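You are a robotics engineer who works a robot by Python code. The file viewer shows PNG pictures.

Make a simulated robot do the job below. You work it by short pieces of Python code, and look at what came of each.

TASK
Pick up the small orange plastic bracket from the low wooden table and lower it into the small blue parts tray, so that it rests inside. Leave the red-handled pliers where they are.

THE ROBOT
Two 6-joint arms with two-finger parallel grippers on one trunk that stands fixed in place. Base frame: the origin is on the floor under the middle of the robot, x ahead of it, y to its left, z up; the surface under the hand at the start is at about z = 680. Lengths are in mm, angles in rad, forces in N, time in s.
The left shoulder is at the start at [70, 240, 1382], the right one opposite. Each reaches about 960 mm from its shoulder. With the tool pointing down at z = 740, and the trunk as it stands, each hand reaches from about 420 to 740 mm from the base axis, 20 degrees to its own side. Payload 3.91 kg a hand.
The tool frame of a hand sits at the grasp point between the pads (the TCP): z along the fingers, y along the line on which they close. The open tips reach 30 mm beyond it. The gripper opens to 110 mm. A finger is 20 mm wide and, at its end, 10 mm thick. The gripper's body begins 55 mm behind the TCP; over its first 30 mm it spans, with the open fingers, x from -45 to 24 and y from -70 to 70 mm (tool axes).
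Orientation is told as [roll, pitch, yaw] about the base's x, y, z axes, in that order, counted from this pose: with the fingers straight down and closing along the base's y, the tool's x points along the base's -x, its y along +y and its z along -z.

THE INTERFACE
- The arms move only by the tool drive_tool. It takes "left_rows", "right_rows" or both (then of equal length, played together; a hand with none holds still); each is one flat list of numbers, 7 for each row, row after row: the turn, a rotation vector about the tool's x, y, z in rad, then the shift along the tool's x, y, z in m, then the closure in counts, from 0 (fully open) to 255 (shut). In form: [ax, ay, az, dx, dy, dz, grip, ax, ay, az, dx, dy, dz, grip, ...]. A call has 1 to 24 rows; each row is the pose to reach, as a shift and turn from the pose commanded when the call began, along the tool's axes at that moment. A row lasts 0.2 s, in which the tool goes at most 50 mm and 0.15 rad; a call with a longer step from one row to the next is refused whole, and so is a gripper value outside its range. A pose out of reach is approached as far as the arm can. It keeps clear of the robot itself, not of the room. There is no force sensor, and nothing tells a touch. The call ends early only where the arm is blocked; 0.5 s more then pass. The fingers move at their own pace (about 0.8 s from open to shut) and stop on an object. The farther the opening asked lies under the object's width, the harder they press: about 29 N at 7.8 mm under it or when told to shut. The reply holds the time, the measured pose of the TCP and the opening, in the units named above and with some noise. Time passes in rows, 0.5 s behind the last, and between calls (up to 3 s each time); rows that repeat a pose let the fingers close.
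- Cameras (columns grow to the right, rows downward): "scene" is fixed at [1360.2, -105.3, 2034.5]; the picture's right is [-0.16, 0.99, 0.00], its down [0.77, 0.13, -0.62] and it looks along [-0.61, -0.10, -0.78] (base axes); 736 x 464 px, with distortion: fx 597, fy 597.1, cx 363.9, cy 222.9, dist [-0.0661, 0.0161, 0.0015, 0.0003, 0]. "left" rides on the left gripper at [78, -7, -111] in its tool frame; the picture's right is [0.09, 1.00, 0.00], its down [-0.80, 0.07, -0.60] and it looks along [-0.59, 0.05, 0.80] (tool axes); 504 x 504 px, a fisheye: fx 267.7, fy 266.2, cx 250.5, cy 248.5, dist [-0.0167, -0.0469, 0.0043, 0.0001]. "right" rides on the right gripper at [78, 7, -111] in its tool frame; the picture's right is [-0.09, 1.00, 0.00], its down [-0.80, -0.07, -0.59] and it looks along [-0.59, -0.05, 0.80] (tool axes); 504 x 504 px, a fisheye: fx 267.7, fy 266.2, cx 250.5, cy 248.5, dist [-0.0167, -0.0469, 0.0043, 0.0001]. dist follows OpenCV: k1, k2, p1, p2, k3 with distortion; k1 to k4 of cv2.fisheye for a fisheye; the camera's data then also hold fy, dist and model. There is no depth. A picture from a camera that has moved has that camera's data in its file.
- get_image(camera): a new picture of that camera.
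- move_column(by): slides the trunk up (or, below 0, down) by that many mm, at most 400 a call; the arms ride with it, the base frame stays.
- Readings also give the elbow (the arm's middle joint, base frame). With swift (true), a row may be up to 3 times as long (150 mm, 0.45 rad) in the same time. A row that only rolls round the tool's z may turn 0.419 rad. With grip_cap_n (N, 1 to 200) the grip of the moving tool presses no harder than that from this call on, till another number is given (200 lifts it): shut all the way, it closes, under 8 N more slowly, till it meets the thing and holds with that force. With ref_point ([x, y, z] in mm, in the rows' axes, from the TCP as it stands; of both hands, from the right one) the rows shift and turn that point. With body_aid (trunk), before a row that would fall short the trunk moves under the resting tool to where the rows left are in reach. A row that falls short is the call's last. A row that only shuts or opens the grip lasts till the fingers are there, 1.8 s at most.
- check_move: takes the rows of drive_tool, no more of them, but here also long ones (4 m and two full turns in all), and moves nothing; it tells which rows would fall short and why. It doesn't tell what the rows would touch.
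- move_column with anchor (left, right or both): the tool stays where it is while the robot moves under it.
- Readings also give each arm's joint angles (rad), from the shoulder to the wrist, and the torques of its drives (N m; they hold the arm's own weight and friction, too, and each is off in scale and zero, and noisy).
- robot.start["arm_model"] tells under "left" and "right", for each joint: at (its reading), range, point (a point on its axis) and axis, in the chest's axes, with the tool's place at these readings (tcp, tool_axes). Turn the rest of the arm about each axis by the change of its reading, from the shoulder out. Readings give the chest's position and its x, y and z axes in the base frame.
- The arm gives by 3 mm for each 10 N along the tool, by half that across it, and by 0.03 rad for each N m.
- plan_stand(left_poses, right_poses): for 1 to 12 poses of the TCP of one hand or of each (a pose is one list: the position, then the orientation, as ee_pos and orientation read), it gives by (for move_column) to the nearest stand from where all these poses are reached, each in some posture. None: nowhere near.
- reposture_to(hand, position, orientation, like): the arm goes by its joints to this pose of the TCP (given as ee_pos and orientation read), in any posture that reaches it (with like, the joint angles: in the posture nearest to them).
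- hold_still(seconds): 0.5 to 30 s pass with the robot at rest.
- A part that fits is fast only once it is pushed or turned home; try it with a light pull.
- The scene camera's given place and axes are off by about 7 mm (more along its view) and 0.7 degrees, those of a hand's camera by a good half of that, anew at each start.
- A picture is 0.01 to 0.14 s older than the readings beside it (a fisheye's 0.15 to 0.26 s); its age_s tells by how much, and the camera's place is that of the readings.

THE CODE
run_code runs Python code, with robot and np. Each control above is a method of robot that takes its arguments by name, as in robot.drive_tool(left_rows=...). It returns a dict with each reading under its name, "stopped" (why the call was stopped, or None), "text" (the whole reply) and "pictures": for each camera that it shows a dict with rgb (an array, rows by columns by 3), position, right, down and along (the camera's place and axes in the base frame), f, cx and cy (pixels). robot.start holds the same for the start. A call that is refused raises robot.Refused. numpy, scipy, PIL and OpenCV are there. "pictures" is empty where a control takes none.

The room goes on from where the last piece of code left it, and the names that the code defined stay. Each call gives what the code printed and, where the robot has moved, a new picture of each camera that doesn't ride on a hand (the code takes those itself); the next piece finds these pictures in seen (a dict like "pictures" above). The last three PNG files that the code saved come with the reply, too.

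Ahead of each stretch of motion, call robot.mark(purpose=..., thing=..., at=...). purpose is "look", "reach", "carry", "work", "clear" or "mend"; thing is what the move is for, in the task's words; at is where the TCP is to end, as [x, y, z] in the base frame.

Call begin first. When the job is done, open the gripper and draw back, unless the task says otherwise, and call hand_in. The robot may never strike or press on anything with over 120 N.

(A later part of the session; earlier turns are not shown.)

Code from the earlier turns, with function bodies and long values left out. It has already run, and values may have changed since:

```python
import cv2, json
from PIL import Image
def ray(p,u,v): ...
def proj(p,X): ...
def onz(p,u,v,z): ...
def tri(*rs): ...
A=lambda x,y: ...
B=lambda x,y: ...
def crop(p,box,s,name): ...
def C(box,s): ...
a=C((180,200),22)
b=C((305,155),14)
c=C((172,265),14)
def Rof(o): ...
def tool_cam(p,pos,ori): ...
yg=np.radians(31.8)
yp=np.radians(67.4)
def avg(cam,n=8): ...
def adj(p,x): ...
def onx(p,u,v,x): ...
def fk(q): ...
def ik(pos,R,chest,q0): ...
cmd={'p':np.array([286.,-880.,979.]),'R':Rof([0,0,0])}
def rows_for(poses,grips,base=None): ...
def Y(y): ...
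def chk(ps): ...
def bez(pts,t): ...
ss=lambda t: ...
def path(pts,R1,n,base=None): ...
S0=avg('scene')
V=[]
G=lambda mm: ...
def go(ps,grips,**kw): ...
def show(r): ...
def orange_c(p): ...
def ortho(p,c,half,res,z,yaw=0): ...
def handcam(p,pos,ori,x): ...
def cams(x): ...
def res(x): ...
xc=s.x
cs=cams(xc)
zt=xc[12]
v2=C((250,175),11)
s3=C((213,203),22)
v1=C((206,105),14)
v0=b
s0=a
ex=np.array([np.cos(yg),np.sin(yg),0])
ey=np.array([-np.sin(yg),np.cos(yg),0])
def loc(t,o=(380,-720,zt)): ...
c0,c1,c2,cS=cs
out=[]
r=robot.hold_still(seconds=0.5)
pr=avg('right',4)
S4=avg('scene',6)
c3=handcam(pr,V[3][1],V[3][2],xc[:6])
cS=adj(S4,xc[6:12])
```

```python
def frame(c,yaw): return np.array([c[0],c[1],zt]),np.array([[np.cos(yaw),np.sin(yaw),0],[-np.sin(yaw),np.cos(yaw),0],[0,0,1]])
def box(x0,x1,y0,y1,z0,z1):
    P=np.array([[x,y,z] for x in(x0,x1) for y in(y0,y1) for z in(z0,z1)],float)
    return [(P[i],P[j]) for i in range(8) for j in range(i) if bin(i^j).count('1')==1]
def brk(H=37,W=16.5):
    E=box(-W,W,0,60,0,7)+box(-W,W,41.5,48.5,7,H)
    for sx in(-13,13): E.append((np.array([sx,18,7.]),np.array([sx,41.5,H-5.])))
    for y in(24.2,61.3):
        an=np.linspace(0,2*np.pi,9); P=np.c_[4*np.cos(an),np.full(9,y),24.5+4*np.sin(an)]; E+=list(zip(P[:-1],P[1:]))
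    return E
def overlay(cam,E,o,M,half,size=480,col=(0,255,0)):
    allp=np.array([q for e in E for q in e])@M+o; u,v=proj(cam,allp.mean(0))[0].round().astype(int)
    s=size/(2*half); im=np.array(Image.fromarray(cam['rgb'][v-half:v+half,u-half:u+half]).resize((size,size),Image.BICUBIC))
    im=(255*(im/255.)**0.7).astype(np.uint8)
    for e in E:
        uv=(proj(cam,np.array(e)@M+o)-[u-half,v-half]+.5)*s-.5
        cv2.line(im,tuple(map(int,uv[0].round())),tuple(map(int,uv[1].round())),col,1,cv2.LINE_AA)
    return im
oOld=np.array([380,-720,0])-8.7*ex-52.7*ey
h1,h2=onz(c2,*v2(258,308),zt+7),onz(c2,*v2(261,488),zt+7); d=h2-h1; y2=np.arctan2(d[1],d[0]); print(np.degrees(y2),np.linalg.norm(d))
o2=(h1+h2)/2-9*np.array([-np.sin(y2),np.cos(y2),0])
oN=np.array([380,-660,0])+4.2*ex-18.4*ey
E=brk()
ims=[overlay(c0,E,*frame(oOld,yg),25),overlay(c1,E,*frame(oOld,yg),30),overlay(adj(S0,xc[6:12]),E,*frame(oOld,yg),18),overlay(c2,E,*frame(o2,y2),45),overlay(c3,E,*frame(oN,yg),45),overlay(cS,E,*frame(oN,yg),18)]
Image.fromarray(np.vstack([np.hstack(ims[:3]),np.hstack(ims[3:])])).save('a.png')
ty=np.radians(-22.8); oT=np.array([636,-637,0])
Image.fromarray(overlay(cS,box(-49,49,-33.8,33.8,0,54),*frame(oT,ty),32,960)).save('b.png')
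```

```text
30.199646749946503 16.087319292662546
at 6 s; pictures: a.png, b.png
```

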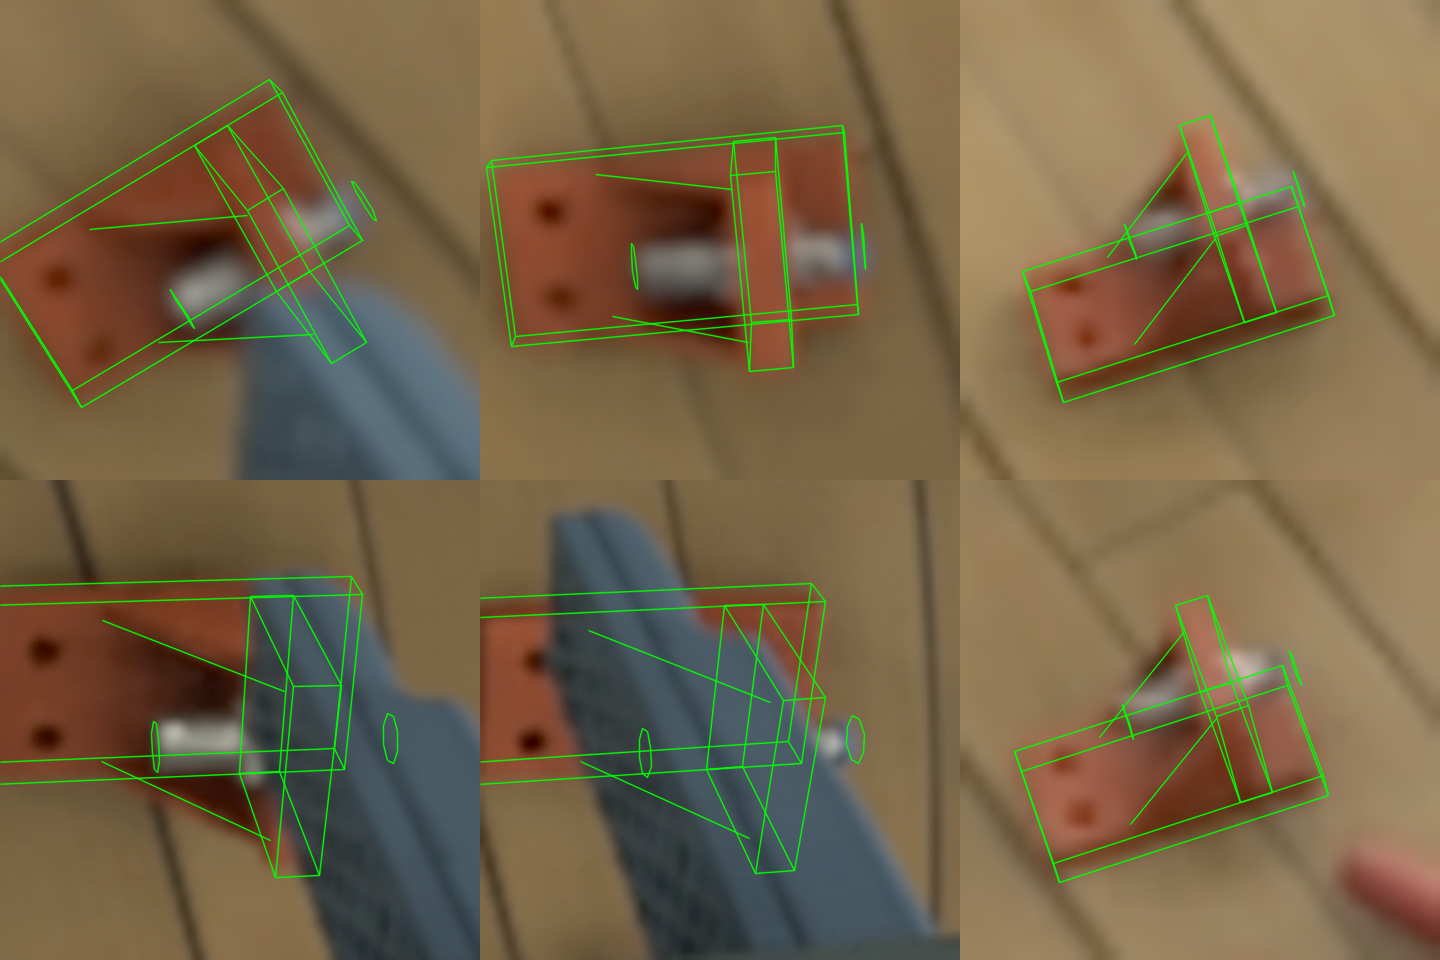

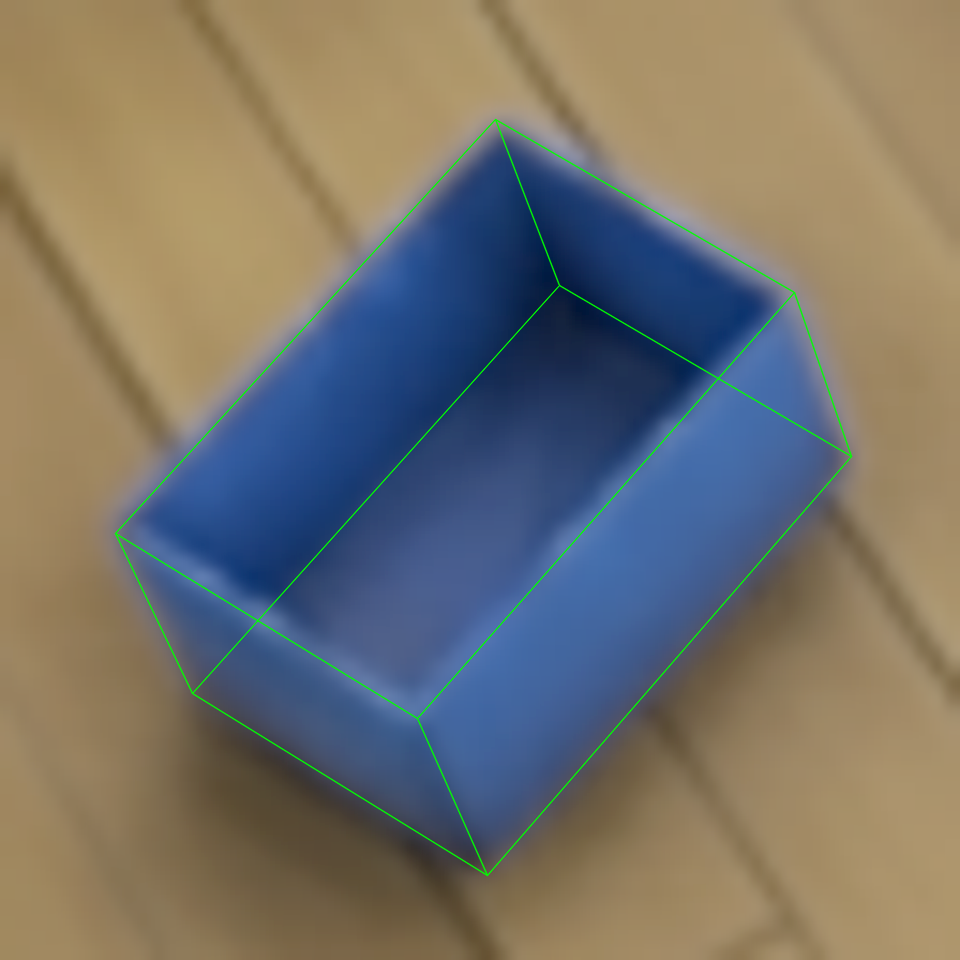

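```python
gp=oN+42.7*ey; gp[2]=725; print(gp)
chest=np.array(r['chest position']); qn=r['right_joint angles']
cmd['p']=np.array([370.0,-736.6,777.2]); cmd['R']=Rof([0.005,-0.003,0.55])
ps=path([[370,-690,775],[gp[0],gp[1],775],[gp[0],gp[1],765],gp],Y(yg),9)
q=qn
for p_,R in ps:
    q,e=ik(p_,R,chest,q); print('  ',p_.round(),q.round(2),round(e,1))
chk(ps)
for p_ in ([371,-637,740],[371,-637,755],[371,-637,770],[400,-637,760],[430,-637,780],[480,-637,800],[540,-637,810],[635,-637,810],[635,-637,727]):
    q,e=ik(np.array(p_),Y(yg+(yp-yg)*(p_[0]-371)/264),chest,q); print('  ',p_,q.round(2),round(e,1))
```

```text
[ 370.76452348 -637.13439322  725.        ]
   [ 370. -730.  777.] [-0.31  1.27  0.    1.33 -1.78  1.2   2.34] 0.0
   [ 370. -713.  776.] [-0.35  1.28  0.    1.39 -1.78  1.18  2.4 ] 0.0
   [ 370. -689.  775.] [-0.39  1.29  0.    1.46 -1.8   1.16  2.47] 0.0
   [ 370. -666.  772.] [-0.4   1.29  0.    1.53 -1.83  1.16  2.54] 0.0
   [ 371. -649.  766.] [-0.39  1.25  0.    1.57 -1.88  1.18  2.58] 0.0
   [ 371. -640.  756.] [-0.36  1.2   0.    1.57 -1.93  1.21  2.59] 0.0
   [ 371. -638.  742.] [-0.33  1.15  0.    1.55 -1.98  1.23  2.57] 0.0
   [ 371. -637.  730.] [-0.31  1.11  0.    1.53 -2.02  1.25  2.55] 0.0
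   [ 371. -637.  725.] [-0.3   1.09  0.    1.52 -2.04  1.25  2.54] 0.0
every row is in reach
   [371, -637, 740] [-0.33  1.14  0.    1.55 -1.99  1.24  2.57] 0.0
   [371, -637, 755] [-0.36  1.2   0.    1.58 -1.95  1.22  2.59] 0.0
   [371, -637, 770] [-0.4   1.26  0.    1.61 -1.89  1.18  2.62] 0.0
   [400, -637, 760] [-0.2   1.1   0.    1.53 -2.03  1.35  2.48] 0.0
   [430, -637, 780] [-0.07  1.05  0.    1.49 -2.08  1.46  2.38] 0.0
   [480, -637, 800] [ 0.15  0.94  0.    1.39 -2.22  1.61  2.19] 0.0
   [540, -637, 810] [ 0.39  0.8   0.    1.22 -2.41  1.7   1.93] 0.0
   [635, -637, 810] [ 0.75  0.63  0.    0.79 -2.7   1.64  1.54] 0.0
   [635, -637, 727] [ 0.8   0.57  0.    0.5  -2.75  1.4   1.46] 0.0
at 6 s; pictures: scene
```

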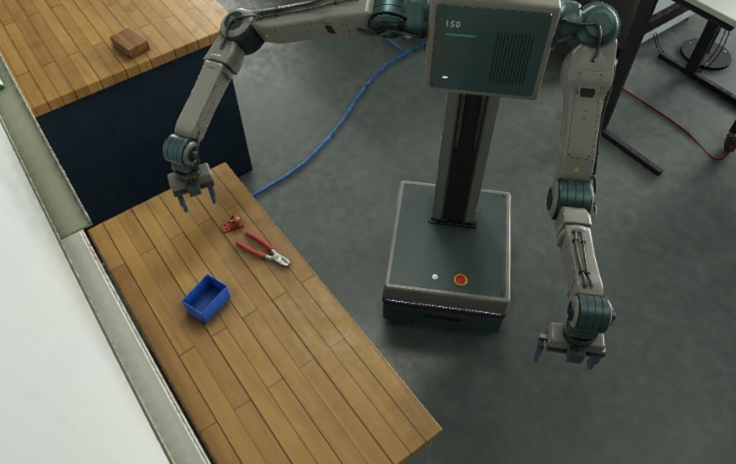

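```python
robot.mark(purpose='reach',thing='small orange plastic bracket',at=[float(v) for v in gp.round()])
r=go(ps,list(np.linspace(G(69),G(58),9)))
pr=avg('right',4); V.append((pr,r['right_ee_pos'],r['right_orientation'],r['right_finger_gap']))
c4=handcam(pr,V[-1][1],V[-1][2],xc[:6])
Image.fromarray(pr['rgb']).resize((1008,1008),Image.BICUBIC).save('a.png')
Image.fromarray(overlay(c4,E,*frame(oN,yg),80,960)).save('b.png')
S5=avg('scene',4); crop(S5,(195,170,285,260),10,'c.png')
```

```text
{'stopped': None, 't': 9.5, 'right_ee_pos': [370.9, -633.6, 725.4], 'right_orientation': [-0.001, 0.007, 0.564], 'right_finger_gap': 58.1, 'right_joint angles': [-0.321, 1.112, 0.0, 1.55, -2.032, 1.243, 2.56], 'right_joint torques': [5.92, 15.29, 0.32, 3.05, -0.05, 0.03, 0.09], 'right_elbow': [32.6, -607.9, 1042.8], "right joints allow a turn about the tool's z of": [0.349, -5.411], 'chest position': [3.2, -1.6, 1221.7]}
at 9 s; pictures: scene, a.png, b.png, c.png
```

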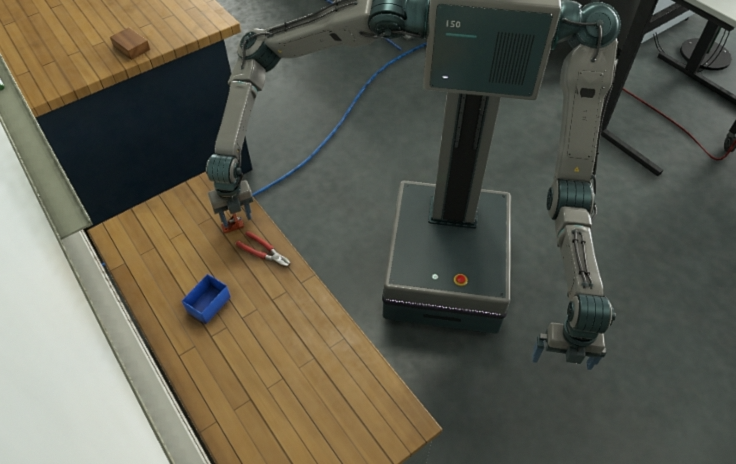

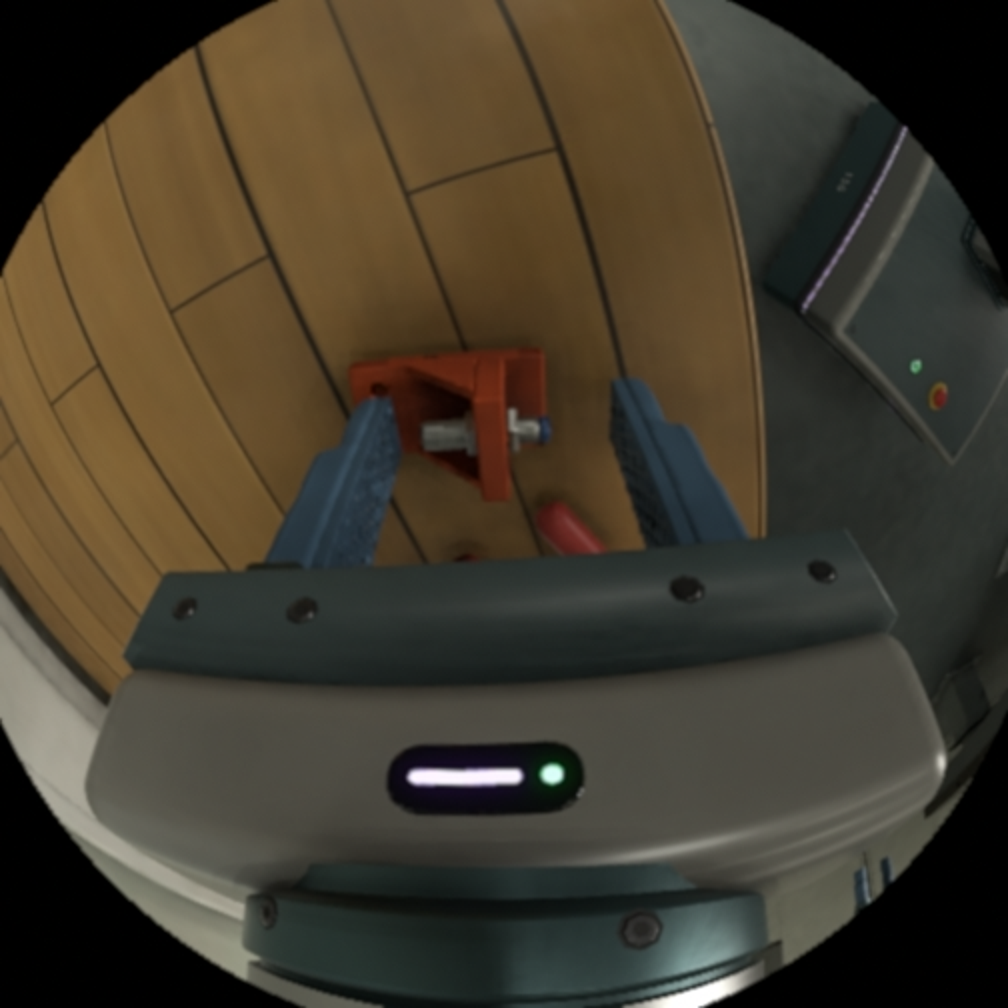

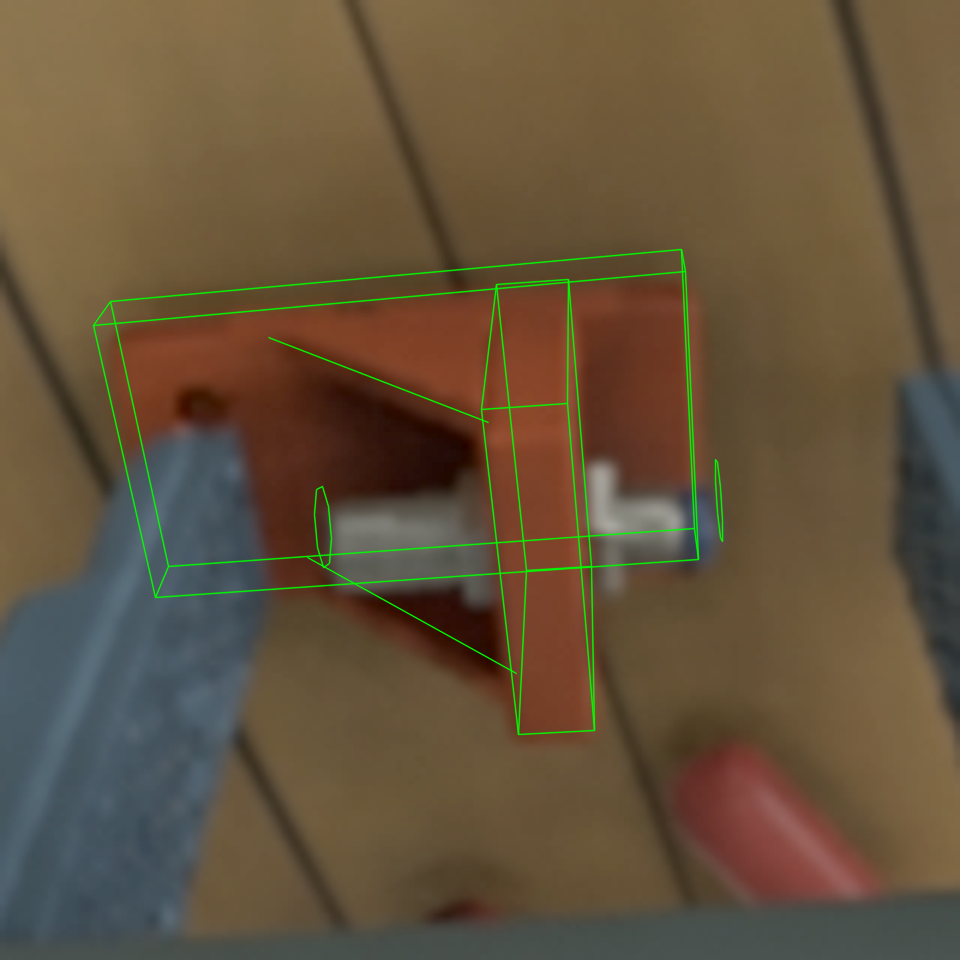

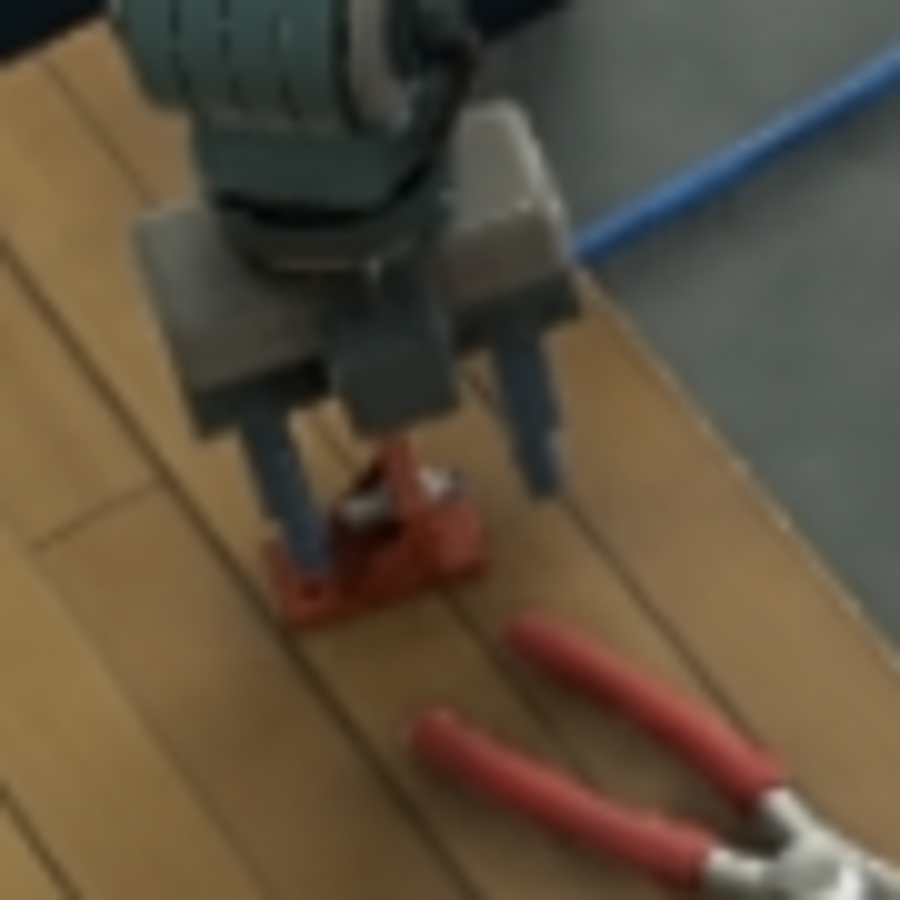

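```python
pg=cmd['p']-2.5*ey
r=go([(pg,cmd['R'])]*2,[G(44),255],grip_cap_n=16)
pr=avg('right',4); V.append((pr,r['right_ee_pos'],r['right_orientation'],r['right_finger_gap']))
crop(pr,(160,140,340,320),5,'a.png')
S5=avg('scene',4); crop(S5,(195,170,285,260),10,'c.png')
```

```text
{'stopped': None, 't': 10.9, 'right_ee_pos': [371.6, -637.2, 725.2], 'right_orientation': [0.0, 0.005, 0.558], 'right_finger_gap': 35.4, 'right_joint angles': [-0.318, 1.112, 0.0, 1.541, -2.025, 1.241, 2.557], 'right_joint torques': [5.93, 14.87, -0.18, 2.36, 0.08, 0.0, -0.04], 'right_elbow': [31.8, -610.4, 1042.6], "right joints allow a turn about the tool's z of": [0.349, -5.411], 'chest position': [3.1, -1.6, 1221.7]}
at 11 s; pictures: scene, a.png, c.png
```

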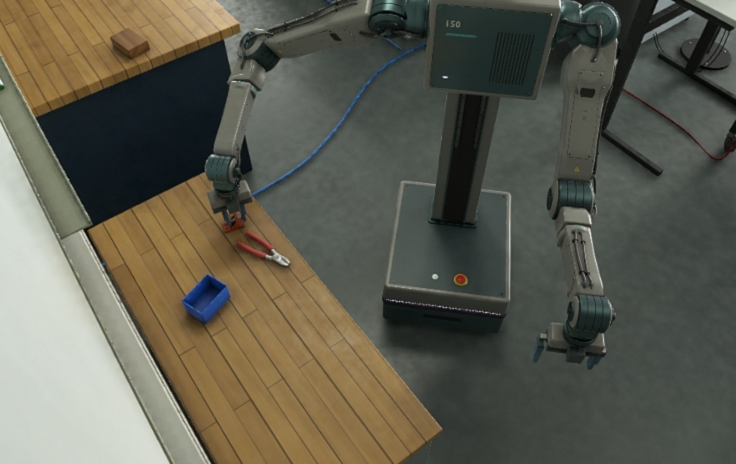

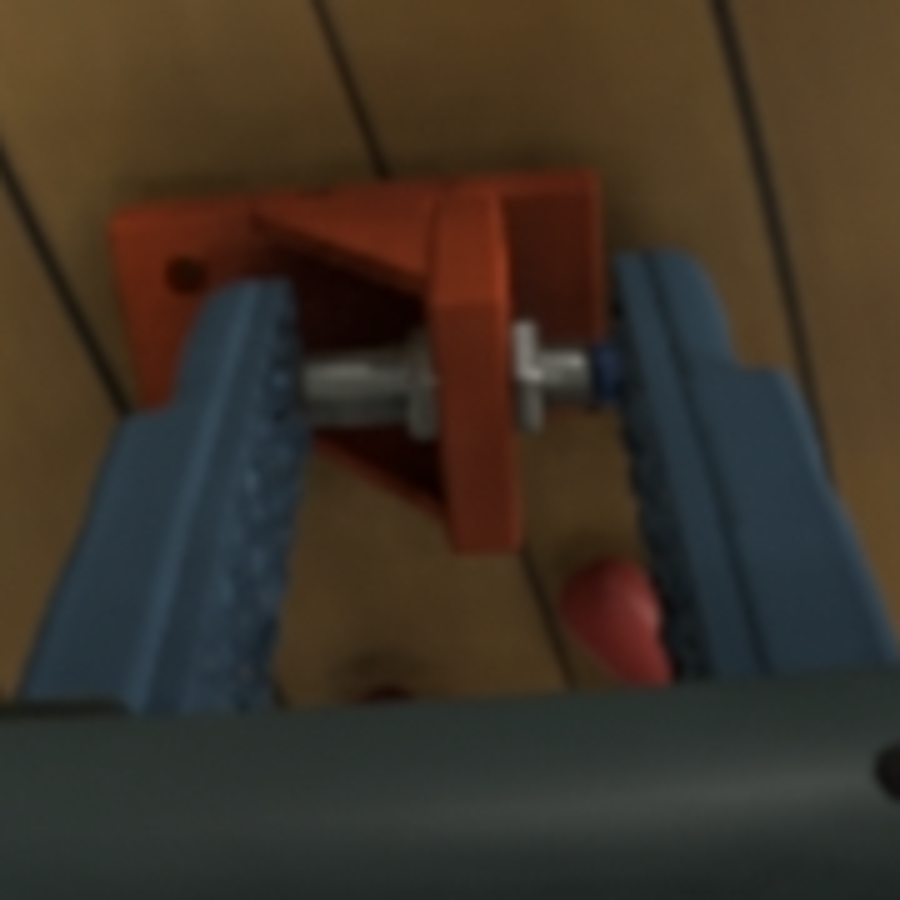

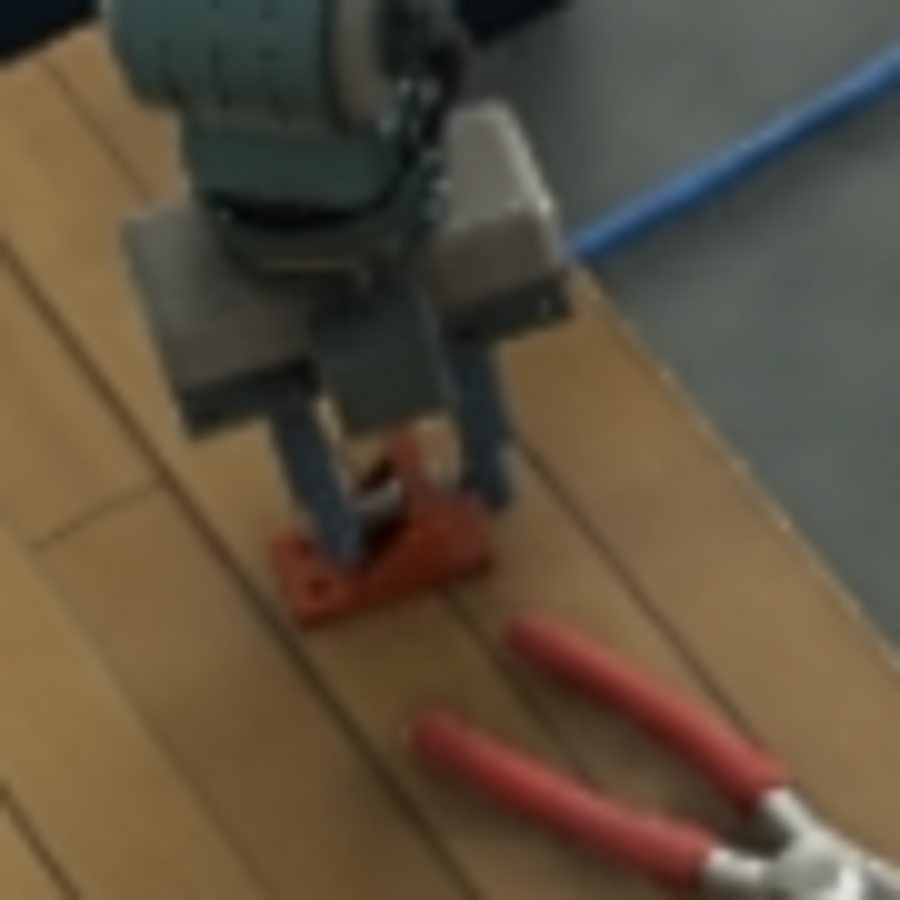

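```python
yp=np.radians(67.2)
cmd['p']=np.array([371.3,-637.5,725.2]); cmd['R']=Rof([0,0.003,0.557])
tp=np.array([633.2,-635.8,803])
n=14; ps=[]
for i in range(1,n+1):
    t=ss(i/n); p_=bez([cmd['p'],[371.3,-637.5,800],[420,-637,820],[570,-636,812],tp],t)
    k=ss(np.clip((t-.1)/.9,0,1)); ps.append((p_,Rof([0,0.003*(1-k),0.557+(yp-0.557)*k])))
print([p_.round().tolist() for p_,R in ps])
rc=chk(ps+[([tp[0],tp[1],727],Y(yp))])
if 'every row is in reach' in rc['text']:
    robot.mark(purpose='carry',thing='small orange plastic bracket',at=[633,-636,728])
    r=go(ps,255)
    pr=avg('right',4); V.append((pr,r['right_ee_pos'],r['right_orientation'],r['right_finger_gap']))
    c5=handcam(pr,V[-1][1],V[-1][2],xc[:6])
    Image.fromarray(overlay(c5,box(-50,50,-34,34,0,57),*frame(oT,ty),120,960)).save('a.png')
    crop(pr,(160,140,340,320),5,'b.png')
    S5=avg('scene',4); crop(S5,(150,230,250,330),9,'c.png')
```

```text
[[371.0, -637.0, 729.0], [372.0, -637.0, 741.0], [376.0, -637.0, 756.0], [384.0, -637.0, 772.0], [400.0, -637.0, 787.0], [424.0, -637.0, 799.0], [456.0, -637.0, 806.0], [493.0, -637.0, 810.0], [532.0, -636.0, 810.0], [568.0, -636.0, 809.0], [597.0, -636.0, 807.0], [618.0, -636.0, 805.0], [629.0, -636.0, 804.0], [633.0, -636.0, 803.0]]
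every row is in reach
{'stopped': None, 't': 14.4, 'right_ee_pos': [632.8, -635.6, 802.6], 'right_orientation': [0.0, 0.005, 1.176], 'right_finger_gap': 35.4, 'right_joint angles': [0.719, 0.632, 0.0, 0.833, -2.681, 1.646, 1.555], 'right_joint torques': [24.76, 9.21, -0.02, 5.26, -0.01, 0.11, 0.05], 'right_elbow': [305.2, -482.0, 984.8], "right joints allow a turn about the tool's z of": [1.396, -4.538], 'chest position': [4.0, -2.2, 1221.0]}
at 14 s; pictures: scene, a.png, b.png, c.png
```

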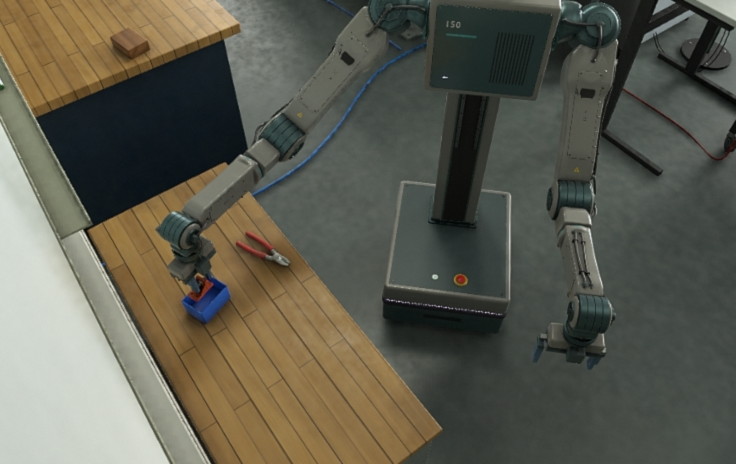

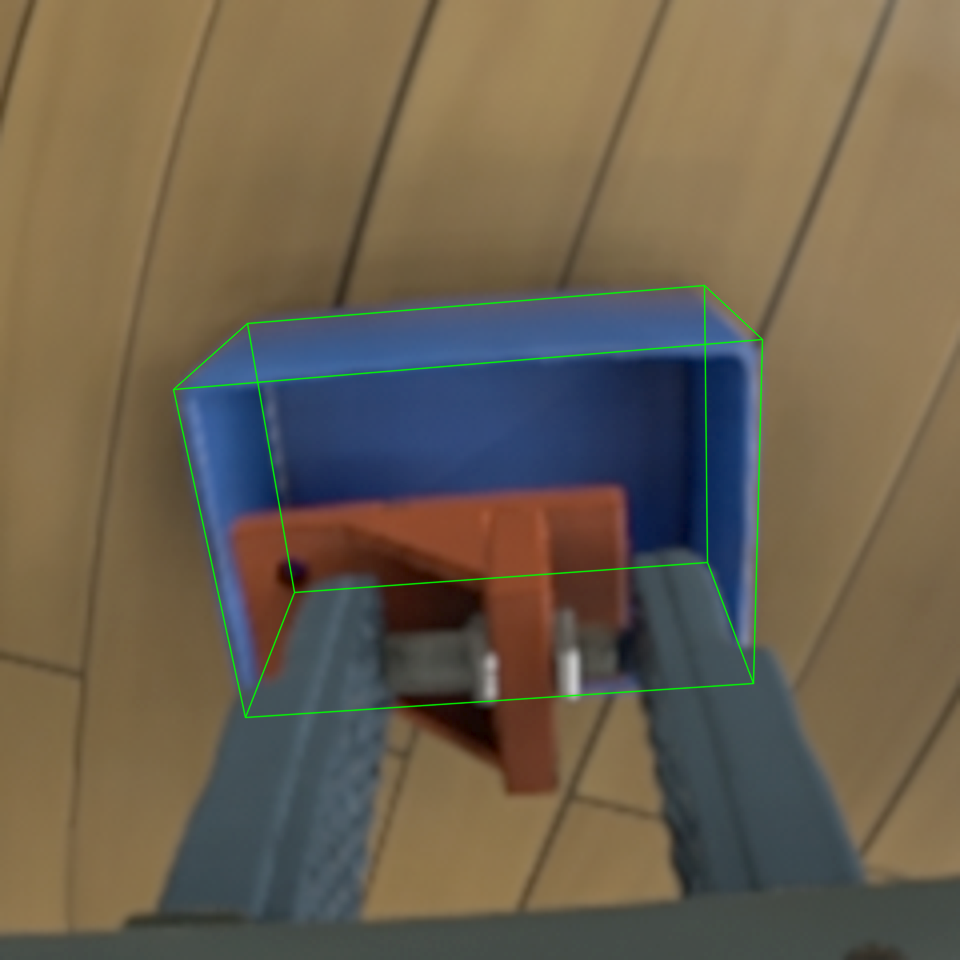

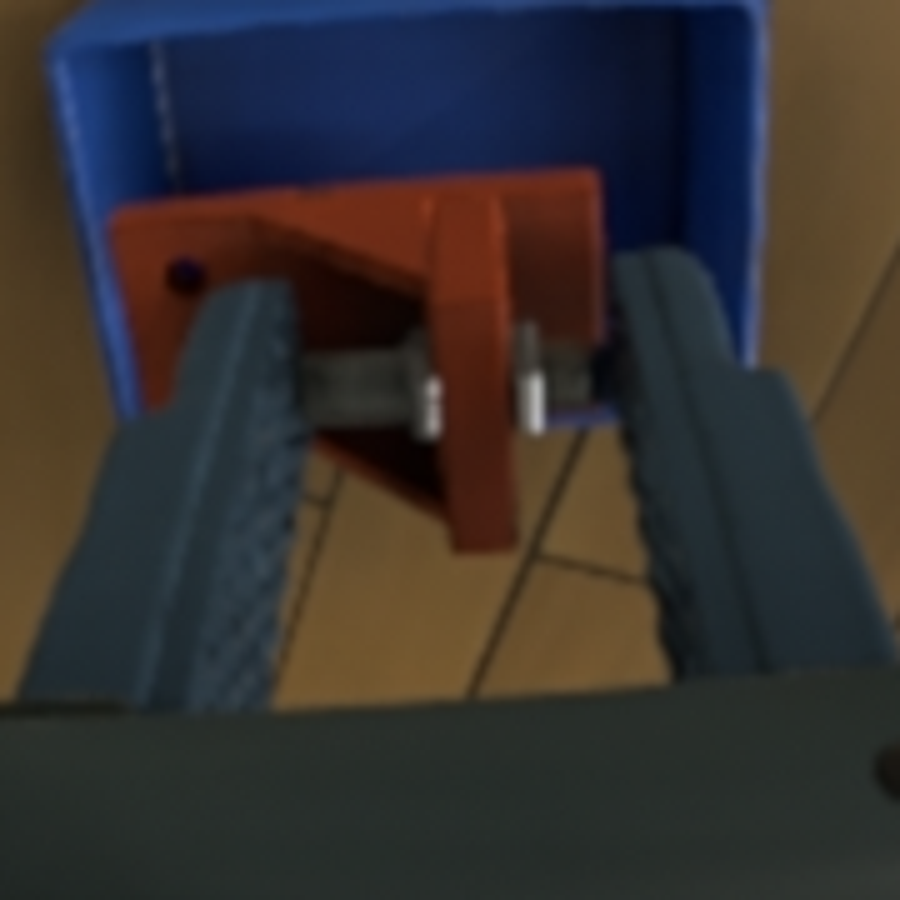

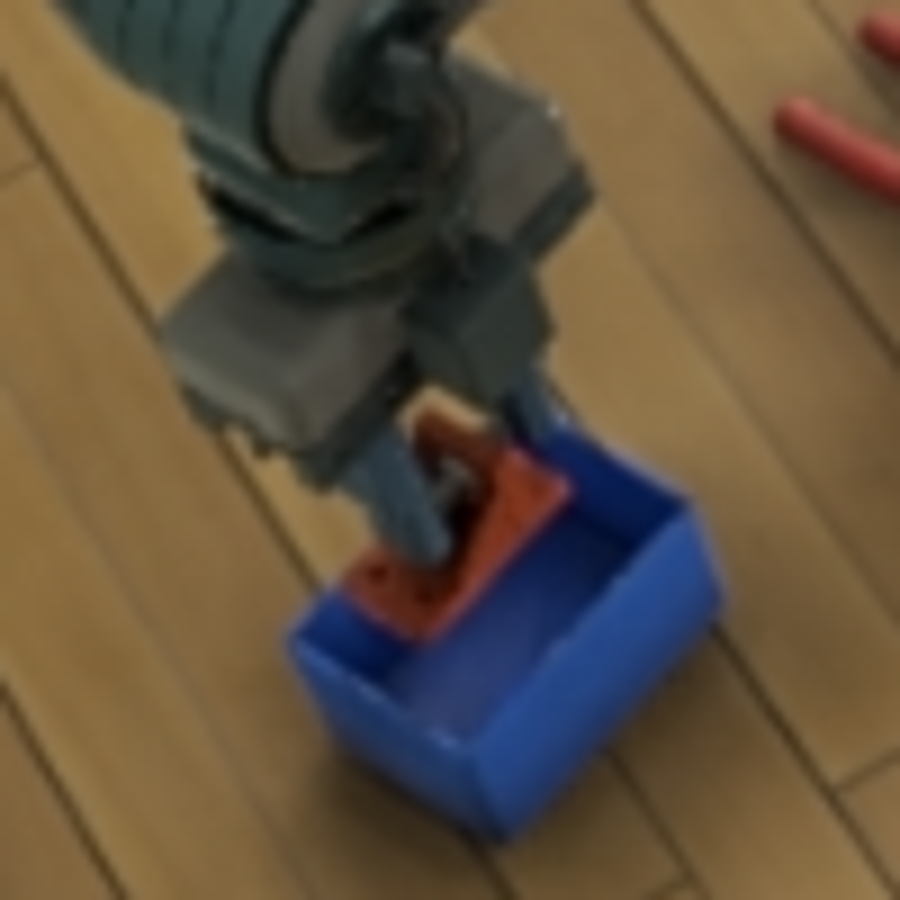

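```python
ps=path([[633.2,-635.8,727.7]],Y(yp),8)
r=go(ps,255)
pr=avg('right',4); V.append((pr,r['right_ee_pos'],r['right_orientation'],r['right_finger_gap']))
c6=handcam(pr,V[-1][1],V[-1][2],xc[:6])
Image.fromarray(overlay(c6,box(-50,50,-34,34,0,57),*frame(oT,ty),150,900)).save('a.png')
crop(pr,(160,140,340,320),5,'b.png')
S5=avg('scene',4); crop(S5,(150,230,250,330),9,'c.png')
```

```text
{'stopped': None, 't': 16.5, 'right_ee_pos': [632.4, -636.7, 729.3], 'right_orientation': [-0.001, 0.003, 1.181], 'right_finger_gap': 35.4, 'right_joint angles': [0.747, 0.581, 0.0, 0.6, -2.724, 1.445, 1.487], 'right_joint torques': [23.19, 8.31, 0.93, 4.66, -0.19, -0.09, -0.03], 'right_elbow': [320.3, -464.0, 987.6], "right joints allow a turn about the tool's z of": [1.396, -4.363], 'chest position': [3.1, -0.3, 1221.2]}
at 16 s; pictures: scene, a.png, b.png, c.png
```

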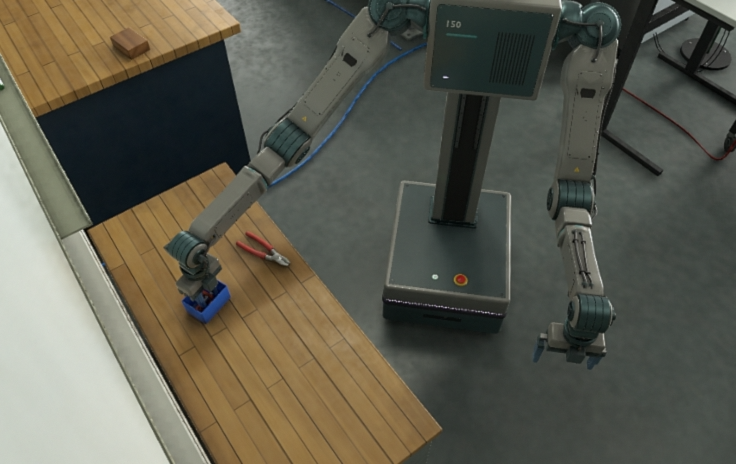

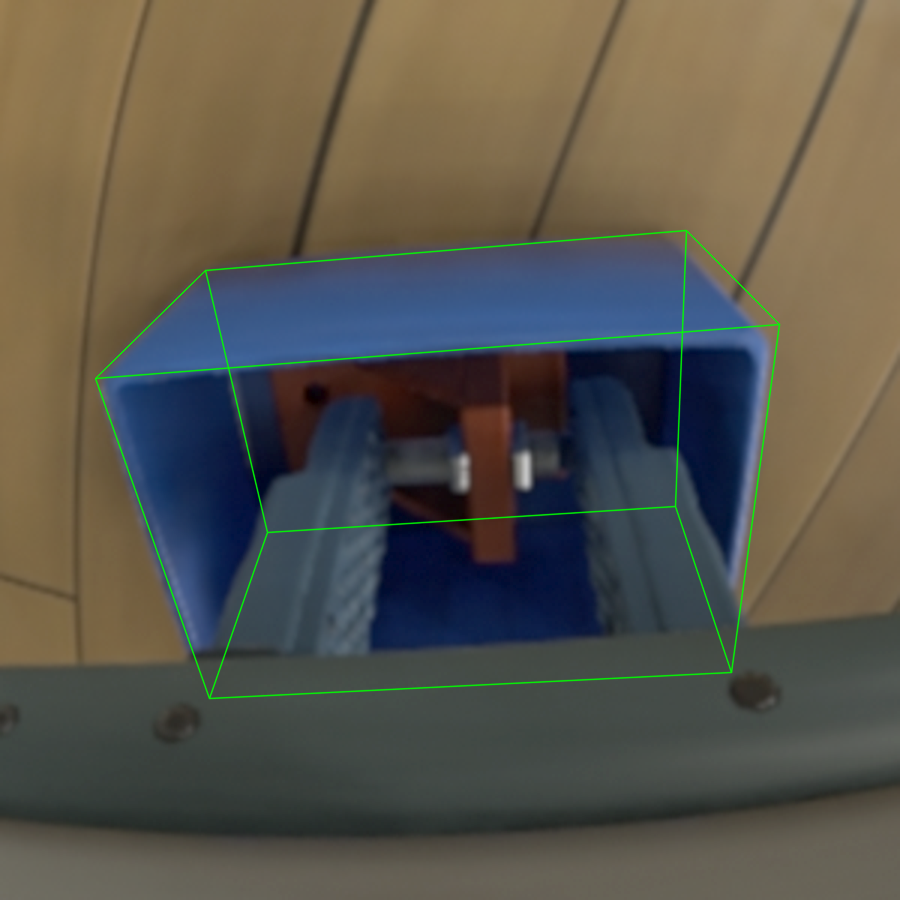

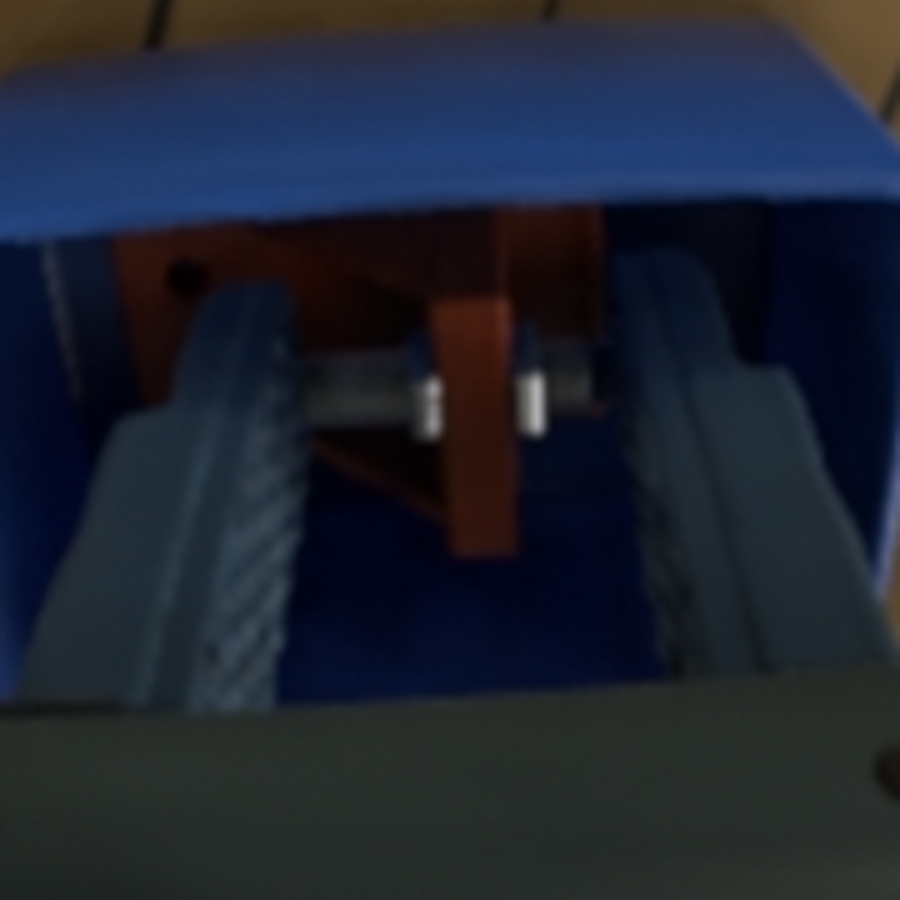

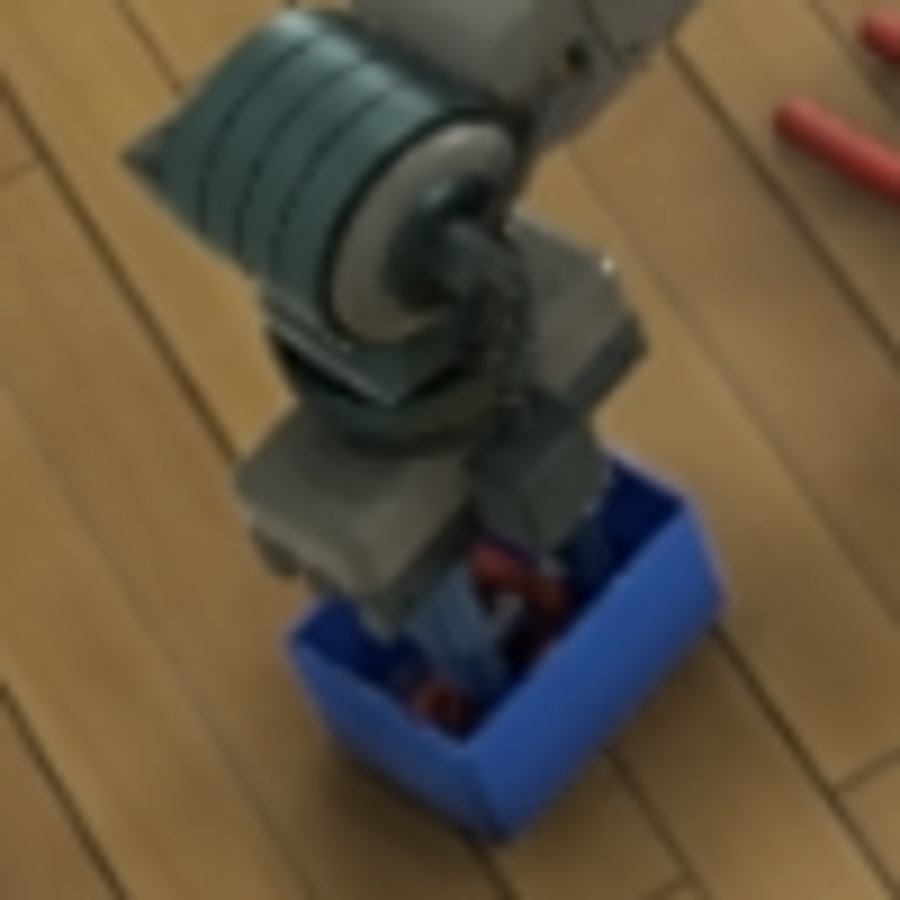

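```python
robot.mark(purpose='clear',thing='small orange plastic bracket',at=[625,-636,870])
r=go([(cmd['p'].copy(),cmd['R'])],G(45))
if r['right_finger_gap']>41:
    ps=path([[633.2,-635.8,800],[633.2,-635.8,840],[625,-636,870]],Y(yp),9)
    r=go(ps,[G(45) if p_[2]<820 else 0 for p_,R in ps])
pr=avg('right',4)
crop(pr,(150,80,350,280),5,'a.png')
S6=avg('scene',4); crop(S6,(160,200,310,340),6,'b.png')
Image.fromarray(np.hstack([S0['rgb'][200:340,160:310],S6['rgb'][200:340,160:310]])).resize((1200,560),Image.BICUBIC).save('c.png')
```

```text
{'stopped': None, 't': 17.5, 'right_ee_pos': [631.8, -637.4, 728.4], 'right_orientation': [0.001, 0.003, 1.181], 'right_finger_gap': 45.0, 'right_joint angles': [0.747, 0.581, 0.0, 0.599, -2.726, 1.445, 1.487], 'right_joint torques': [25.77, 9.35, 0.0, 4.81, 0.02, 0.0, 0.04], 'right_elbow': [317.1, -465.0, 985.1], "right joints allow a turn about the tool's z of": [1.396, -4.363], 'chest position': [3.5, -0.8, 1221.1]}
{'stopped': None, 't': 19.9, 'right_ee_pos': [624.4, -635.9, 871.0], 'right_orientation': [-0.002, 0.007, 1.174], 'right_finger_gap': 109.8, 'right_joint angles': [0.714, 0.686, 0.0, 1.005, -2.632, 1.808, 1.607], 'right_joint torques': [23.52, 9.76, -0.45, 4.57, -0.12, -0.01, 0.02], 'right_elbow': [294.4, -500.3, 996.4], "right joints allow a turn about the tool's z of": [1.396, -4.538], 'chest position': [3.5, -1.5, 1221.1]}
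at 20 s; pictures: scene, a.png, b.png, c.png
```

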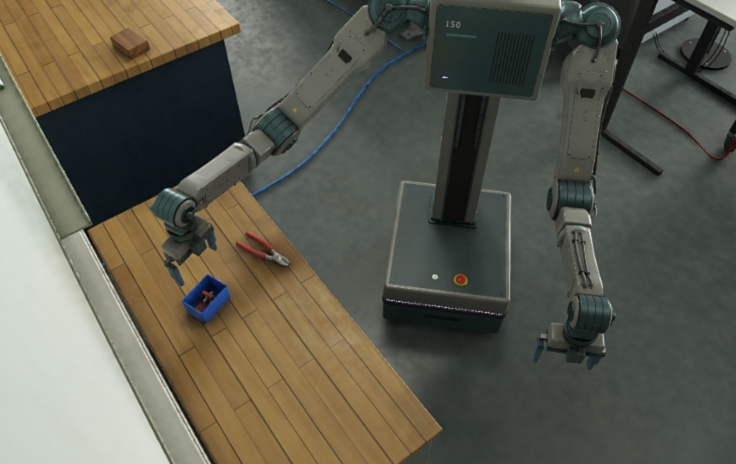

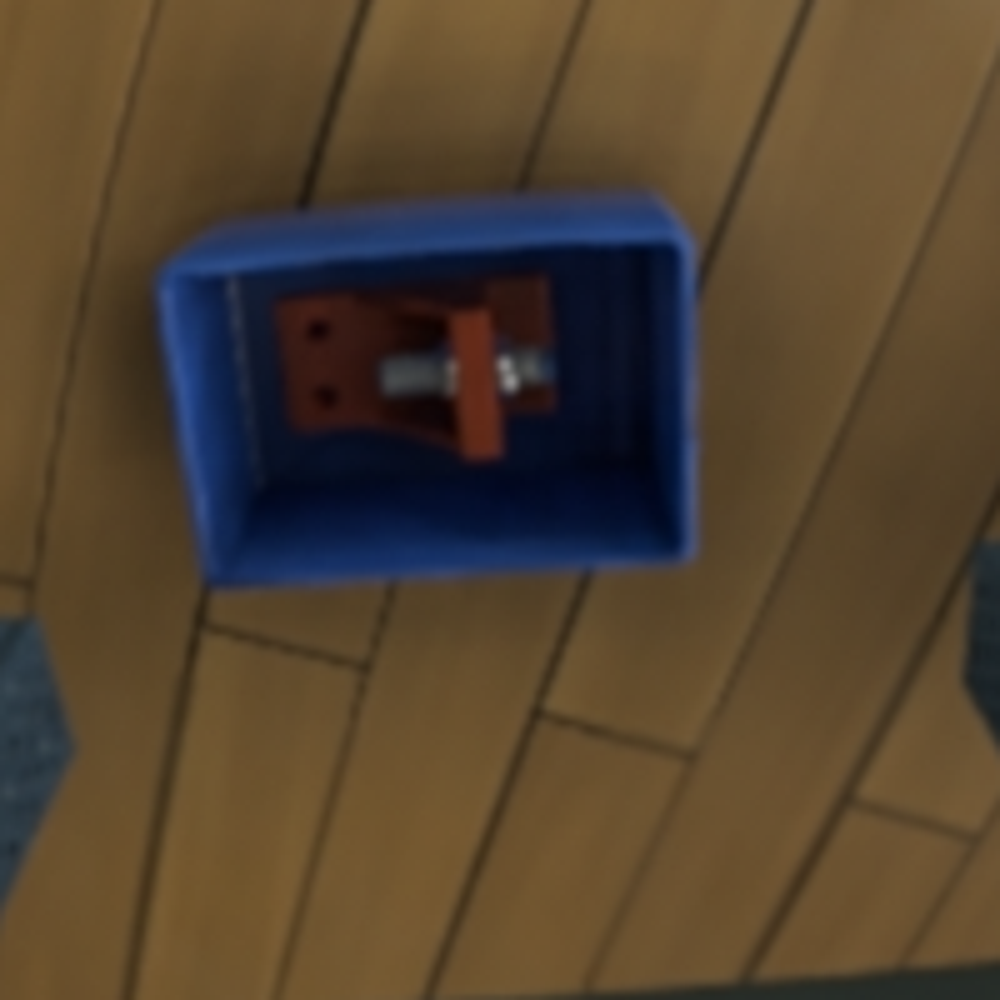

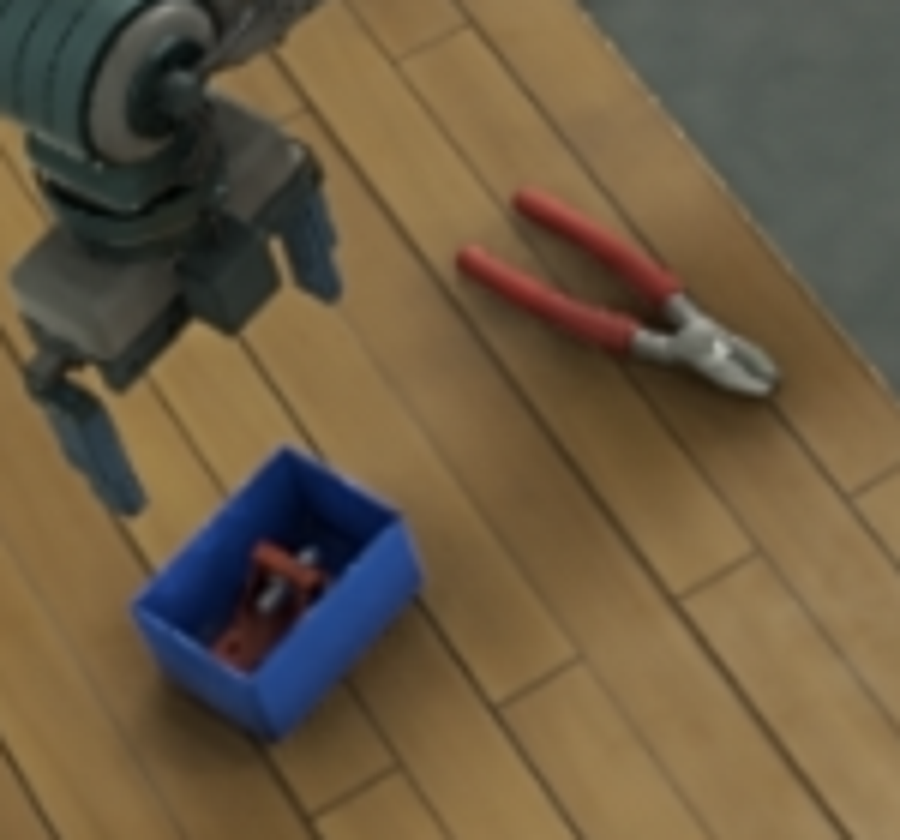

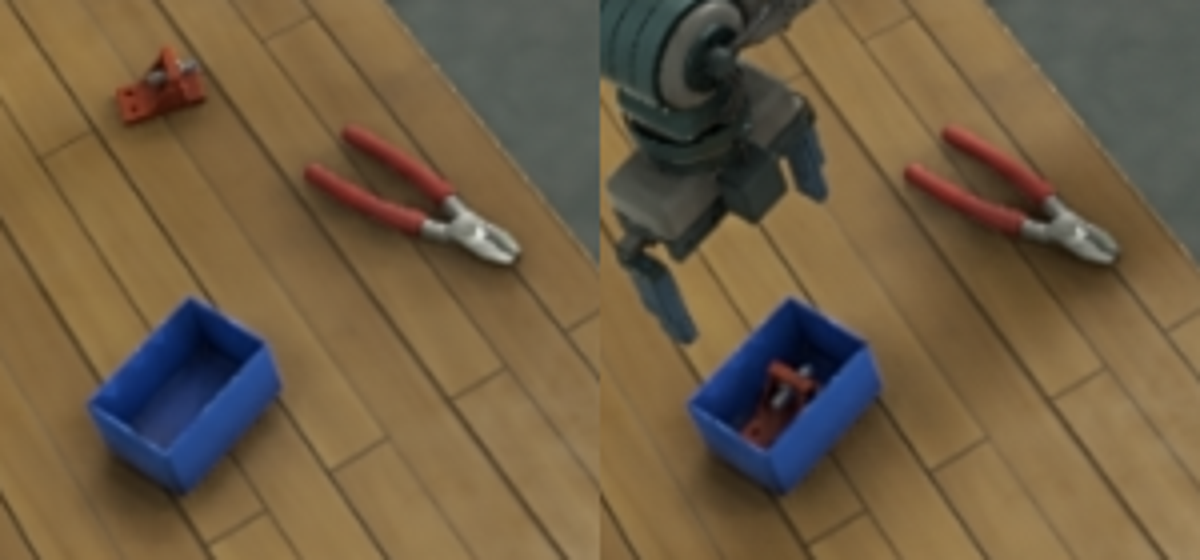

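Request:
hand_in()

```text
Handed in.
```

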